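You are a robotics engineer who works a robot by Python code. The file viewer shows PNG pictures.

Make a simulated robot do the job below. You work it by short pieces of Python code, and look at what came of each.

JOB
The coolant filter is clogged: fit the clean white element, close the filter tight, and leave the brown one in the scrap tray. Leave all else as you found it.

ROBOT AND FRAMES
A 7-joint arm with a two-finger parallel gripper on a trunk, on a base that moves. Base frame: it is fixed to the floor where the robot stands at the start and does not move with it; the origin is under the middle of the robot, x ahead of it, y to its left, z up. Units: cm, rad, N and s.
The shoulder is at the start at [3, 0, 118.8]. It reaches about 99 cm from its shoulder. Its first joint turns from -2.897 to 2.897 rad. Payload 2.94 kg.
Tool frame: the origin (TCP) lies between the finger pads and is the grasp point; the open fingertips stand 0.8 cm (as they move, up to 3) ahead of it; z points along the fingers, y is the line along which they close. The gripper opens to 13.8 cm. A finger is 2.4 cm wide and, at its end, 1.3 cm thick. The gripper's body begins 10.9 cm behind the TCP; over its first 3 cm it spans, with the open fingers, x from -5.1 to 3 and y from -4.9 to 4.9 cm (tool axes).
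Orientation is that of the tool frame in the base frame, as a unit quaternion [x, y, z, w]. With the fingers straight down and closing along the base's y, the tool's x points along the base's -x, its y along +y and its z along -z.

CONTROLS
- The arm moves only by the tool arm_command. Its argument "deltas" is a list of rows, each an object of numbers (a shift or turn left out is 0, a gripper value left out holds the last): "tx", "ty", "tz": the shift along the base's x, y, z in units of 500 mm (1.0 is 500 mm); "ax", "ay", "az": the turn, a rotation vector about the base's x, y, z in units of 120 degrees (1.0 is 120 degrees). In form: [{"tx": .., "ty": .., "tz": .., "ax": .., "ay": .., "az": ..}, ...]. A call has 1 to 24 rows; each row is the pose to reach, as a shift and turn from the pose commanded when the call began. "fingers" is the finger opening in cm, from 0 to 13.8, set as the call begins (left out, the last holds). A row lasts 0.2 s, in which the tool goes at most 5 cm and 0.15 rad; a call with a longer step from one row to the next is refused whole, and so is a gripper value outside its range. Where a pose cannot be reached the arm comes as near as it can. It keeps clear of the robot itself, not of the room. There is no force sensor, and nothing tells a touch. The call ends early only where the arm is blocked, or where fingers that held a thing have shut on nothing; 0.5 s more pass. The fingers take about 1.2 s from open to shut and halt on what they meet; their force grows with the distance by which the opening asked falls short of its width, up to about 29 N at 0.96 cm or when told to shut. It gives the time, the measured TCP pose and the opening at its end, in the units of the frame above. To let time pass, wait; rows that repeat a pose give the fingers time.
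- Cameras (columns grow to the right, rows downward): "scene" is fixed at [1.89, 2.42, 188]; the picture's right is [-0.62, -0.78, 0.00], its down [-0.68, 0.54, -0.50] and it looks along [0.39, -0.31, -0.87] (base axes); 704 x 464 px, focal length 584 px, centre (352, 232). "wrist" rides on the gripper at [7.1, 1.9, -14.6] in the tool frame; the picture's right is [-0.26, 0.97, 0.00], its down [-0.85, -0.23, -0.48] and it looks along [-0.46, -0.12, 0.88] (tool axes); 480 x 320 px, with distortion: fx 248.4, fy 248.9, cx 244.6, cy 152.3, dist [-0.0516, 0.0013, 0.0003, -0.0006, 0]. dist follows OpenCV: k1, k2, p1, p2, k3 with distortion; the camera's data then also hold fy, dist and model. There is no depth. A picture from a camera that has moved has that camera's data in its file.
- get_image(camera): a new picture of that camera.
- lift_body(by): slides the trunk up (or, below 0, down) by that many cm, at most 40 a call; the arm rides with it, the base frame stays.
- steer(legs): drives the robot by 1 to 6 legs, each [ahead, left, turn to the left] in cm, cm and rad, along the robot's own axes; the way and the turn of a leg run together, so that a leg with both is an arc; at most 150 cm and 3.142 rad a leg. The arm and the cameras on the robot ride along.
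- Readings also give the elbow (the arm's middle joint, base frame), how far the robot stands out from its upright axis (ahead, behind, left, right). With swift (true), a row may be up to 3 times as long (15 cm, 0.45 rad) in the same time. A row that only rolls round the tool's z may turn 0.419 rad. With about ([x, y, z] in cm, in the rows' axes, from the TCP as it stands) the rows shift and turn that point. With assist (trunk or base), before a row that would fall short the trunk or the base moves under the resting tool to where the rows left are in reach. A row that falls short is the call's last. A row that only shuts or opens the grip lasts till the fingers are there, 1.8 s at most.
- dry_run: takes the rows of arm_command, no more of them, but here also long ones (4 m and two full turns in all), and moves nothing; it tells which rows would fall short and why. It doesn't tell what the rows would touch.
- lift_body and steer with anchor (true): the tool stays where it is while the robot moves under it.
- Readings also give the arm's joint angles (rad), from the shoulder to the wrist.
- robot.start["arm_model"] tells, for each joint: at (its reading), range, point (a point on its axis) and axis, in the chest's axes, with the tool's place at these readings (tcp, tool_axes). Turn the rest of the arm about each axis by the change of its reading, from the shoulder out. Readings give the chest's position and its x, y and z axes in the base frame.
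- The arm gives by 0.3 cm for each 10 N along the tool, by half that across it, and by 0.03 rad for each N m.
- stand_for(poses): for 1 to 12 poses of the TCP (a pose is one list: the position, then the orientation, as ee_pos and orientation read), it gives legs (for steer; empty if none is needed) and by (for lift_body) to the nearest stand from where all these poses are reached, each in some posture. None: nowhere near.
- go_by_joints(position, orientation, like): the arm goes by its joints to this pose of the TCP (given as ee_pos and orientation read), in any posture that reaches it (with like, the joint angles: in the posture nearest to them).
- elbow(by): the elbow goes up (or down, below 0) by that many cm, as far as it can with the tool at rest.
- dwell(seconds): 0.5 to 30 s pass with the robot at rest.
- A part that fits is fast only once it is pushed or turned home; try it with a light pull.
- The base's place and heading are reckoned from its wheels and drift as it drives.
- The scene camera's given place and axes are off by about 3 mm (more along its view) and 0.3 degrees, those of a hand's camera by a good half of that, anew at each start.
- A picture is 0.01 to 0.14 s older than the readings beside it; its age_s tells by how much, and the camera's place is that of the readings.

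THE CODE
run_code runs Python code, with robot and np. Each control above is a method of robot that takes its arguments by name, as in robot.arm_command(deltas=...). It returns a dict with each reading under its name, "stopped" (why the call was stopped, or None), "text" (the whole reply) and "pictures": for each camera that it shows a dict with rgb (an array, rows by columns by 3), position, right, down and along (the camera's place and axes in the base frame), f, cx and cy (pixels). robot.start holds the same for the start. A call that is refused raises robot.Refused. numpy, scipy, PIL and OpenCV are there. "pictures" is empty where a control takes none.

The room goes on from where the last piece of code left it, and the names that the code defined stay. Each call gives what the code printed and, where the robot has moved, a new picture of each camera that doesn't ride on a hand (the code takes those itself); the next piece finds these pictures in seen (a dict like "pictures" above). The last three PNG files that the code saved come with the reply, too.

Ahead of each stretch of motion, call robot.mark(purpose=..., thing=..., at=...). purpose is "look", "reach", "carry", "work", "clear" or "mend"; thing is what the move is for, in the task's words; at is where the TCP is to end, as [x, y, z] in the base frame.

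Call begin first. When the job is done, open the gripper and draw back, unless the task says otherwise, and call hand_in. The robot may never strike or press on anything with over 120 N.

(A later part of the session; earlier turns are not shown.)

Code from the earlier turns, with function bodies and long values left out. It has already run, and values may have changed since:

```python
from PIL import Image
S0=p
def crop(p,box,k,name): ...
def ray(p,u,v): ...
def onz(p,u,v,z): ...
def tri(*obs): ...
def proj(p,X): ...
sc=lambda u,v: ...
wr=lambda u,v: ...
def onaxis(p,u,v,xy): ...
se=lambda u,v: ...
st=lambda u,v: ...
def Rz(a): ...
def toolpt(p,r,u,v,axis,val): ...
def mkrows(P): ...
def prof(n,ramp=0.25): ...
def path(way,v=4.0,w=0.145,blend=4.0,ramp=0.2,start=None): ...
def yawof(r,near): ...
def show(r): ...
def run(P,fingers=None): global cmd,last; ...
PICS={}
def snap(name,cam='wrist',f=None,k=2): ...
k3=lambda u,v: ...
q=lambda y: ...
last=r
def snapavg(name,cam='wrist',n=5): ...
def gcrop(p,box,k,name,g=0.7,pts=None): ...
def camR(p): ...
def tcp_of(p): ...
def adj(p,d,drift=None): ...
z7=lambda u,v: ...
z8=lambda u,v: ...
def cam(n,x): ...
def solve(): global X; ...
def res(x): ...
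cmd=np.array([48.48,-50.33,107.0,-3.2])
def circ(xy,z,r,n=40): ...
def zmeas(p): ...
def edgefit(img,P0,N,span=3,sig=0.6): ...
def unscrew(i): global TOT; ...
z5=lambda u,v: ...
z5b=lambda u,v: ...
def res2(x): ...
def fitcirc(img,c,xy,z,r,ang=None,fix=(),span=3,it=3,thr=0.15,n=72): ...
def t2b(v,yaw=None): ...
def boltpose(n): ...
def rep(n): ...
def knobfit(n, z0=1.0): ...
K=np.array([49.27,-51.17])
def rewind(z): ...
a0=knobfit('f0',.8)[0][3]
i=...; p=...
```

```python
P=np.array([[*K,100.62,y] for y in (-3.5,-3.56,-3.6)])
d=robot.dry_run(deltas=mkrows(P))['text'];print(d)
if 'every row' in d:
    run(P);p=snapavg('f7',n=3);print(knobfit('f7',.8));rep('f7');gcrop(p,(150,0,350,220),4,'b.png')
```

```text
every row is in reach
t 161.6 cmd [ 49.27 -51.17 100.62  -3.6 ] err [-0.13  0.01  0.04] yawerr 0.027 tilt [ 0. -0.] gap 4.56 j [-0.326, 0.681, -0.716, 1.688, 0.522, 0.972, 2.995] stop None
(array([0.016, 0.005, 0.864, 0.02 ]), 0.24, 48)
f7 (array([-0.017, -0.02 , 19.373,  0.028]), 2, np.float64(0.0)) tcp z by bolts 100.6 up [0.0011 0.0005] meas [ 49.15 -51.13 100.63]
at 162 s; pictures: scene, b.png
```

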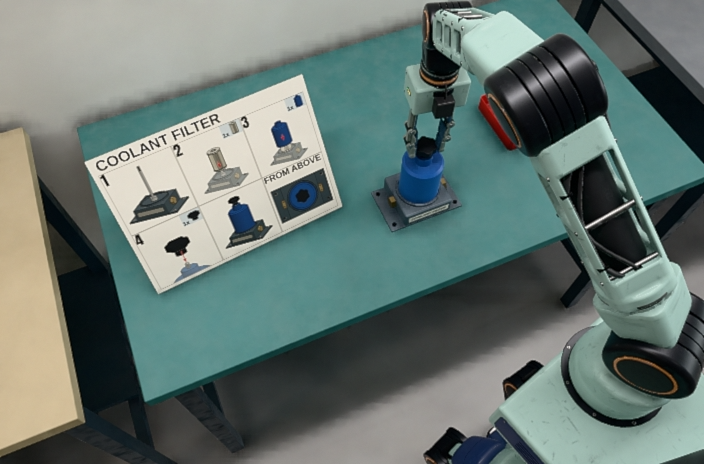

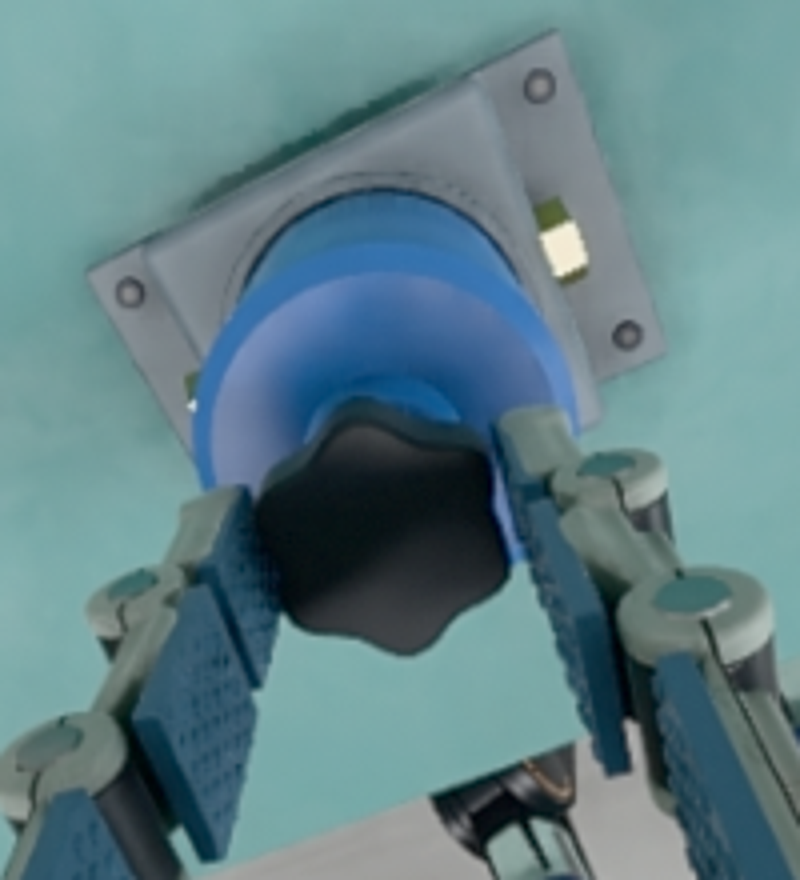

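```python
robot.mark(purpose='clear',thing='knob of the coolant filter',at=[40,-51,116])
run([cmd],fingers=8.0)
p=snapavg('g0',n=3);print(knobfit('g0',.8));rep('g0')
run(path([[*K,108,-3.35],[40,-51,116,-2.85]],v=3.5,blend=3,ramp=0.25),fingers=13.8)
p=snapavg('g1');gcrop(p,(0,0,480,320),2,'a.png',g=1)
S=snapavg('s13','scene')
im=np.hstack([S0['rgb'][60:240,360:600],S['rgb'][60:240,360:600]]);Image.fromarray(im).resize((1440,540),Image.LANCZOS).save('b.png')
```

```text
t 162.4 cmd [ 49.27 -51.17 100.62  -3.6 ] err [-0.12 -0.24 -0.07] yawerr 0.0 tilt [ 0.002 -0.   ] gap 7.98 j [-0.33, 0.682, -0.721, 1.688, 0.527, 0.972, 3.019] stop None
(array([0.017, 0.015, 0.872, 0.003]), 0.16, 55)
g0 (array([-0.023, -0.02 , 19.356, -0.   ]), 3, np.float64(0.03)) tcp z by bolts 100.59 up [0.0026 0.0003] meas [ 49.13 -51.3  100.59]
t 164.3 cmd [ 40.   -51.   116.    -2.85] err [-0.1  -0.13  0.08] yawerr 0.004 tilt [0.002 0.   ] gap 13.78 j [-0.492, 0.208, -0.82, 1.822, 0.168, 1.178, 2.466] stop None
at 164 s; pictures: scene, a.png, b.png
```

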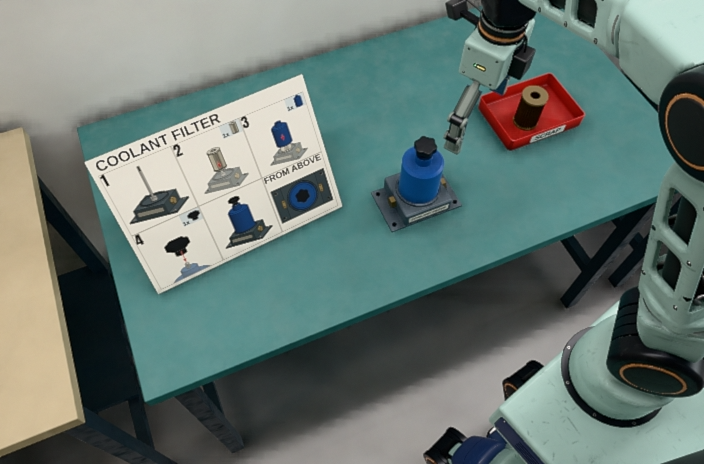

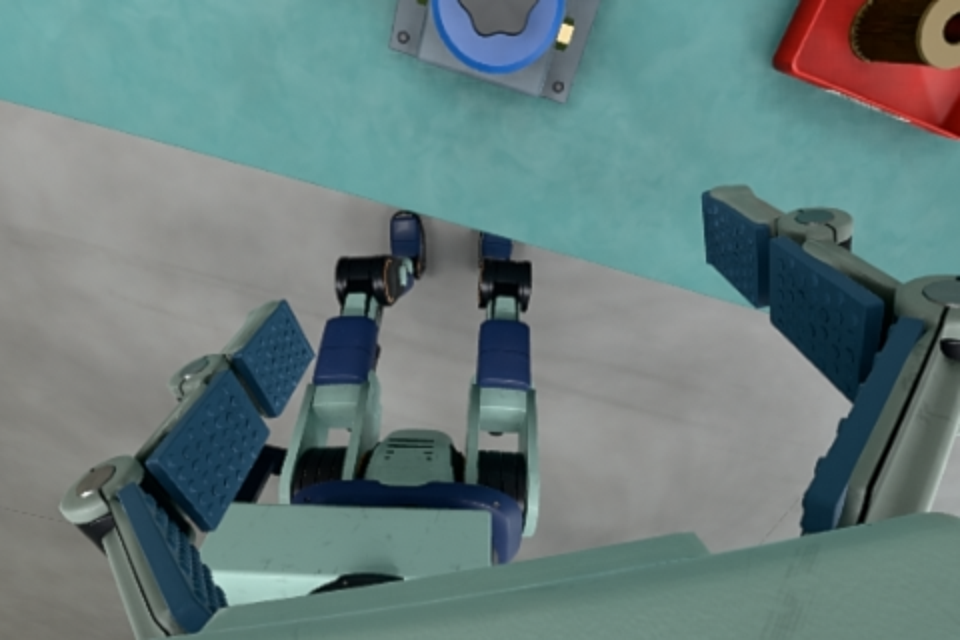

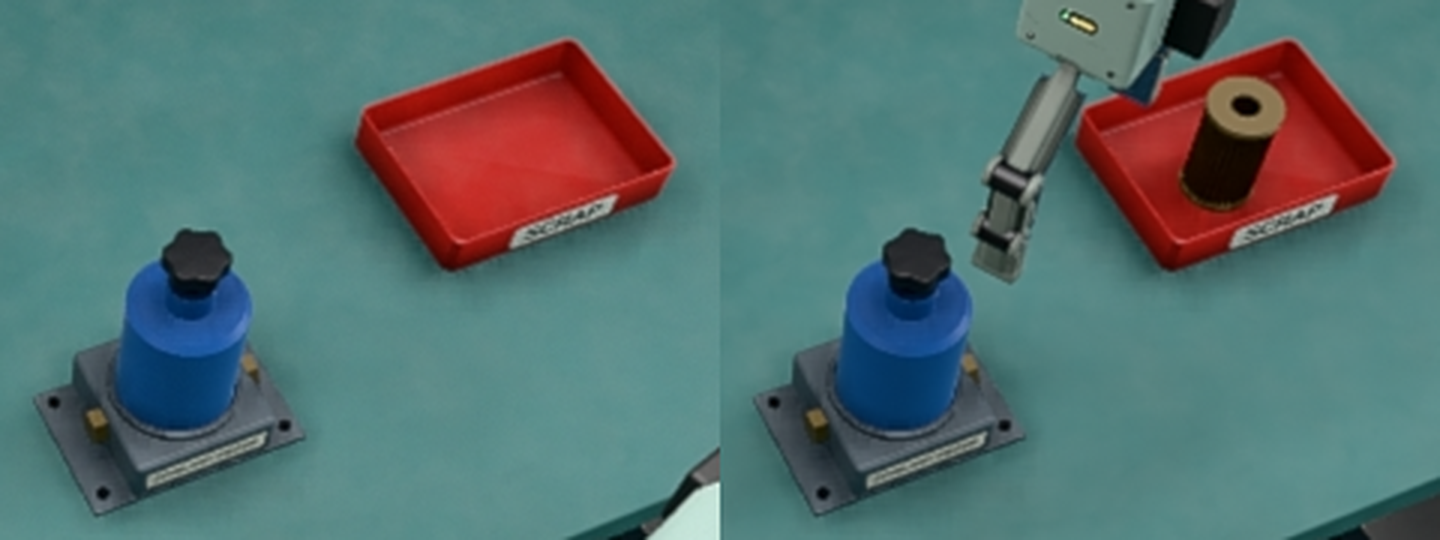

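Request:
hand_in()

```text
Handed in.
```

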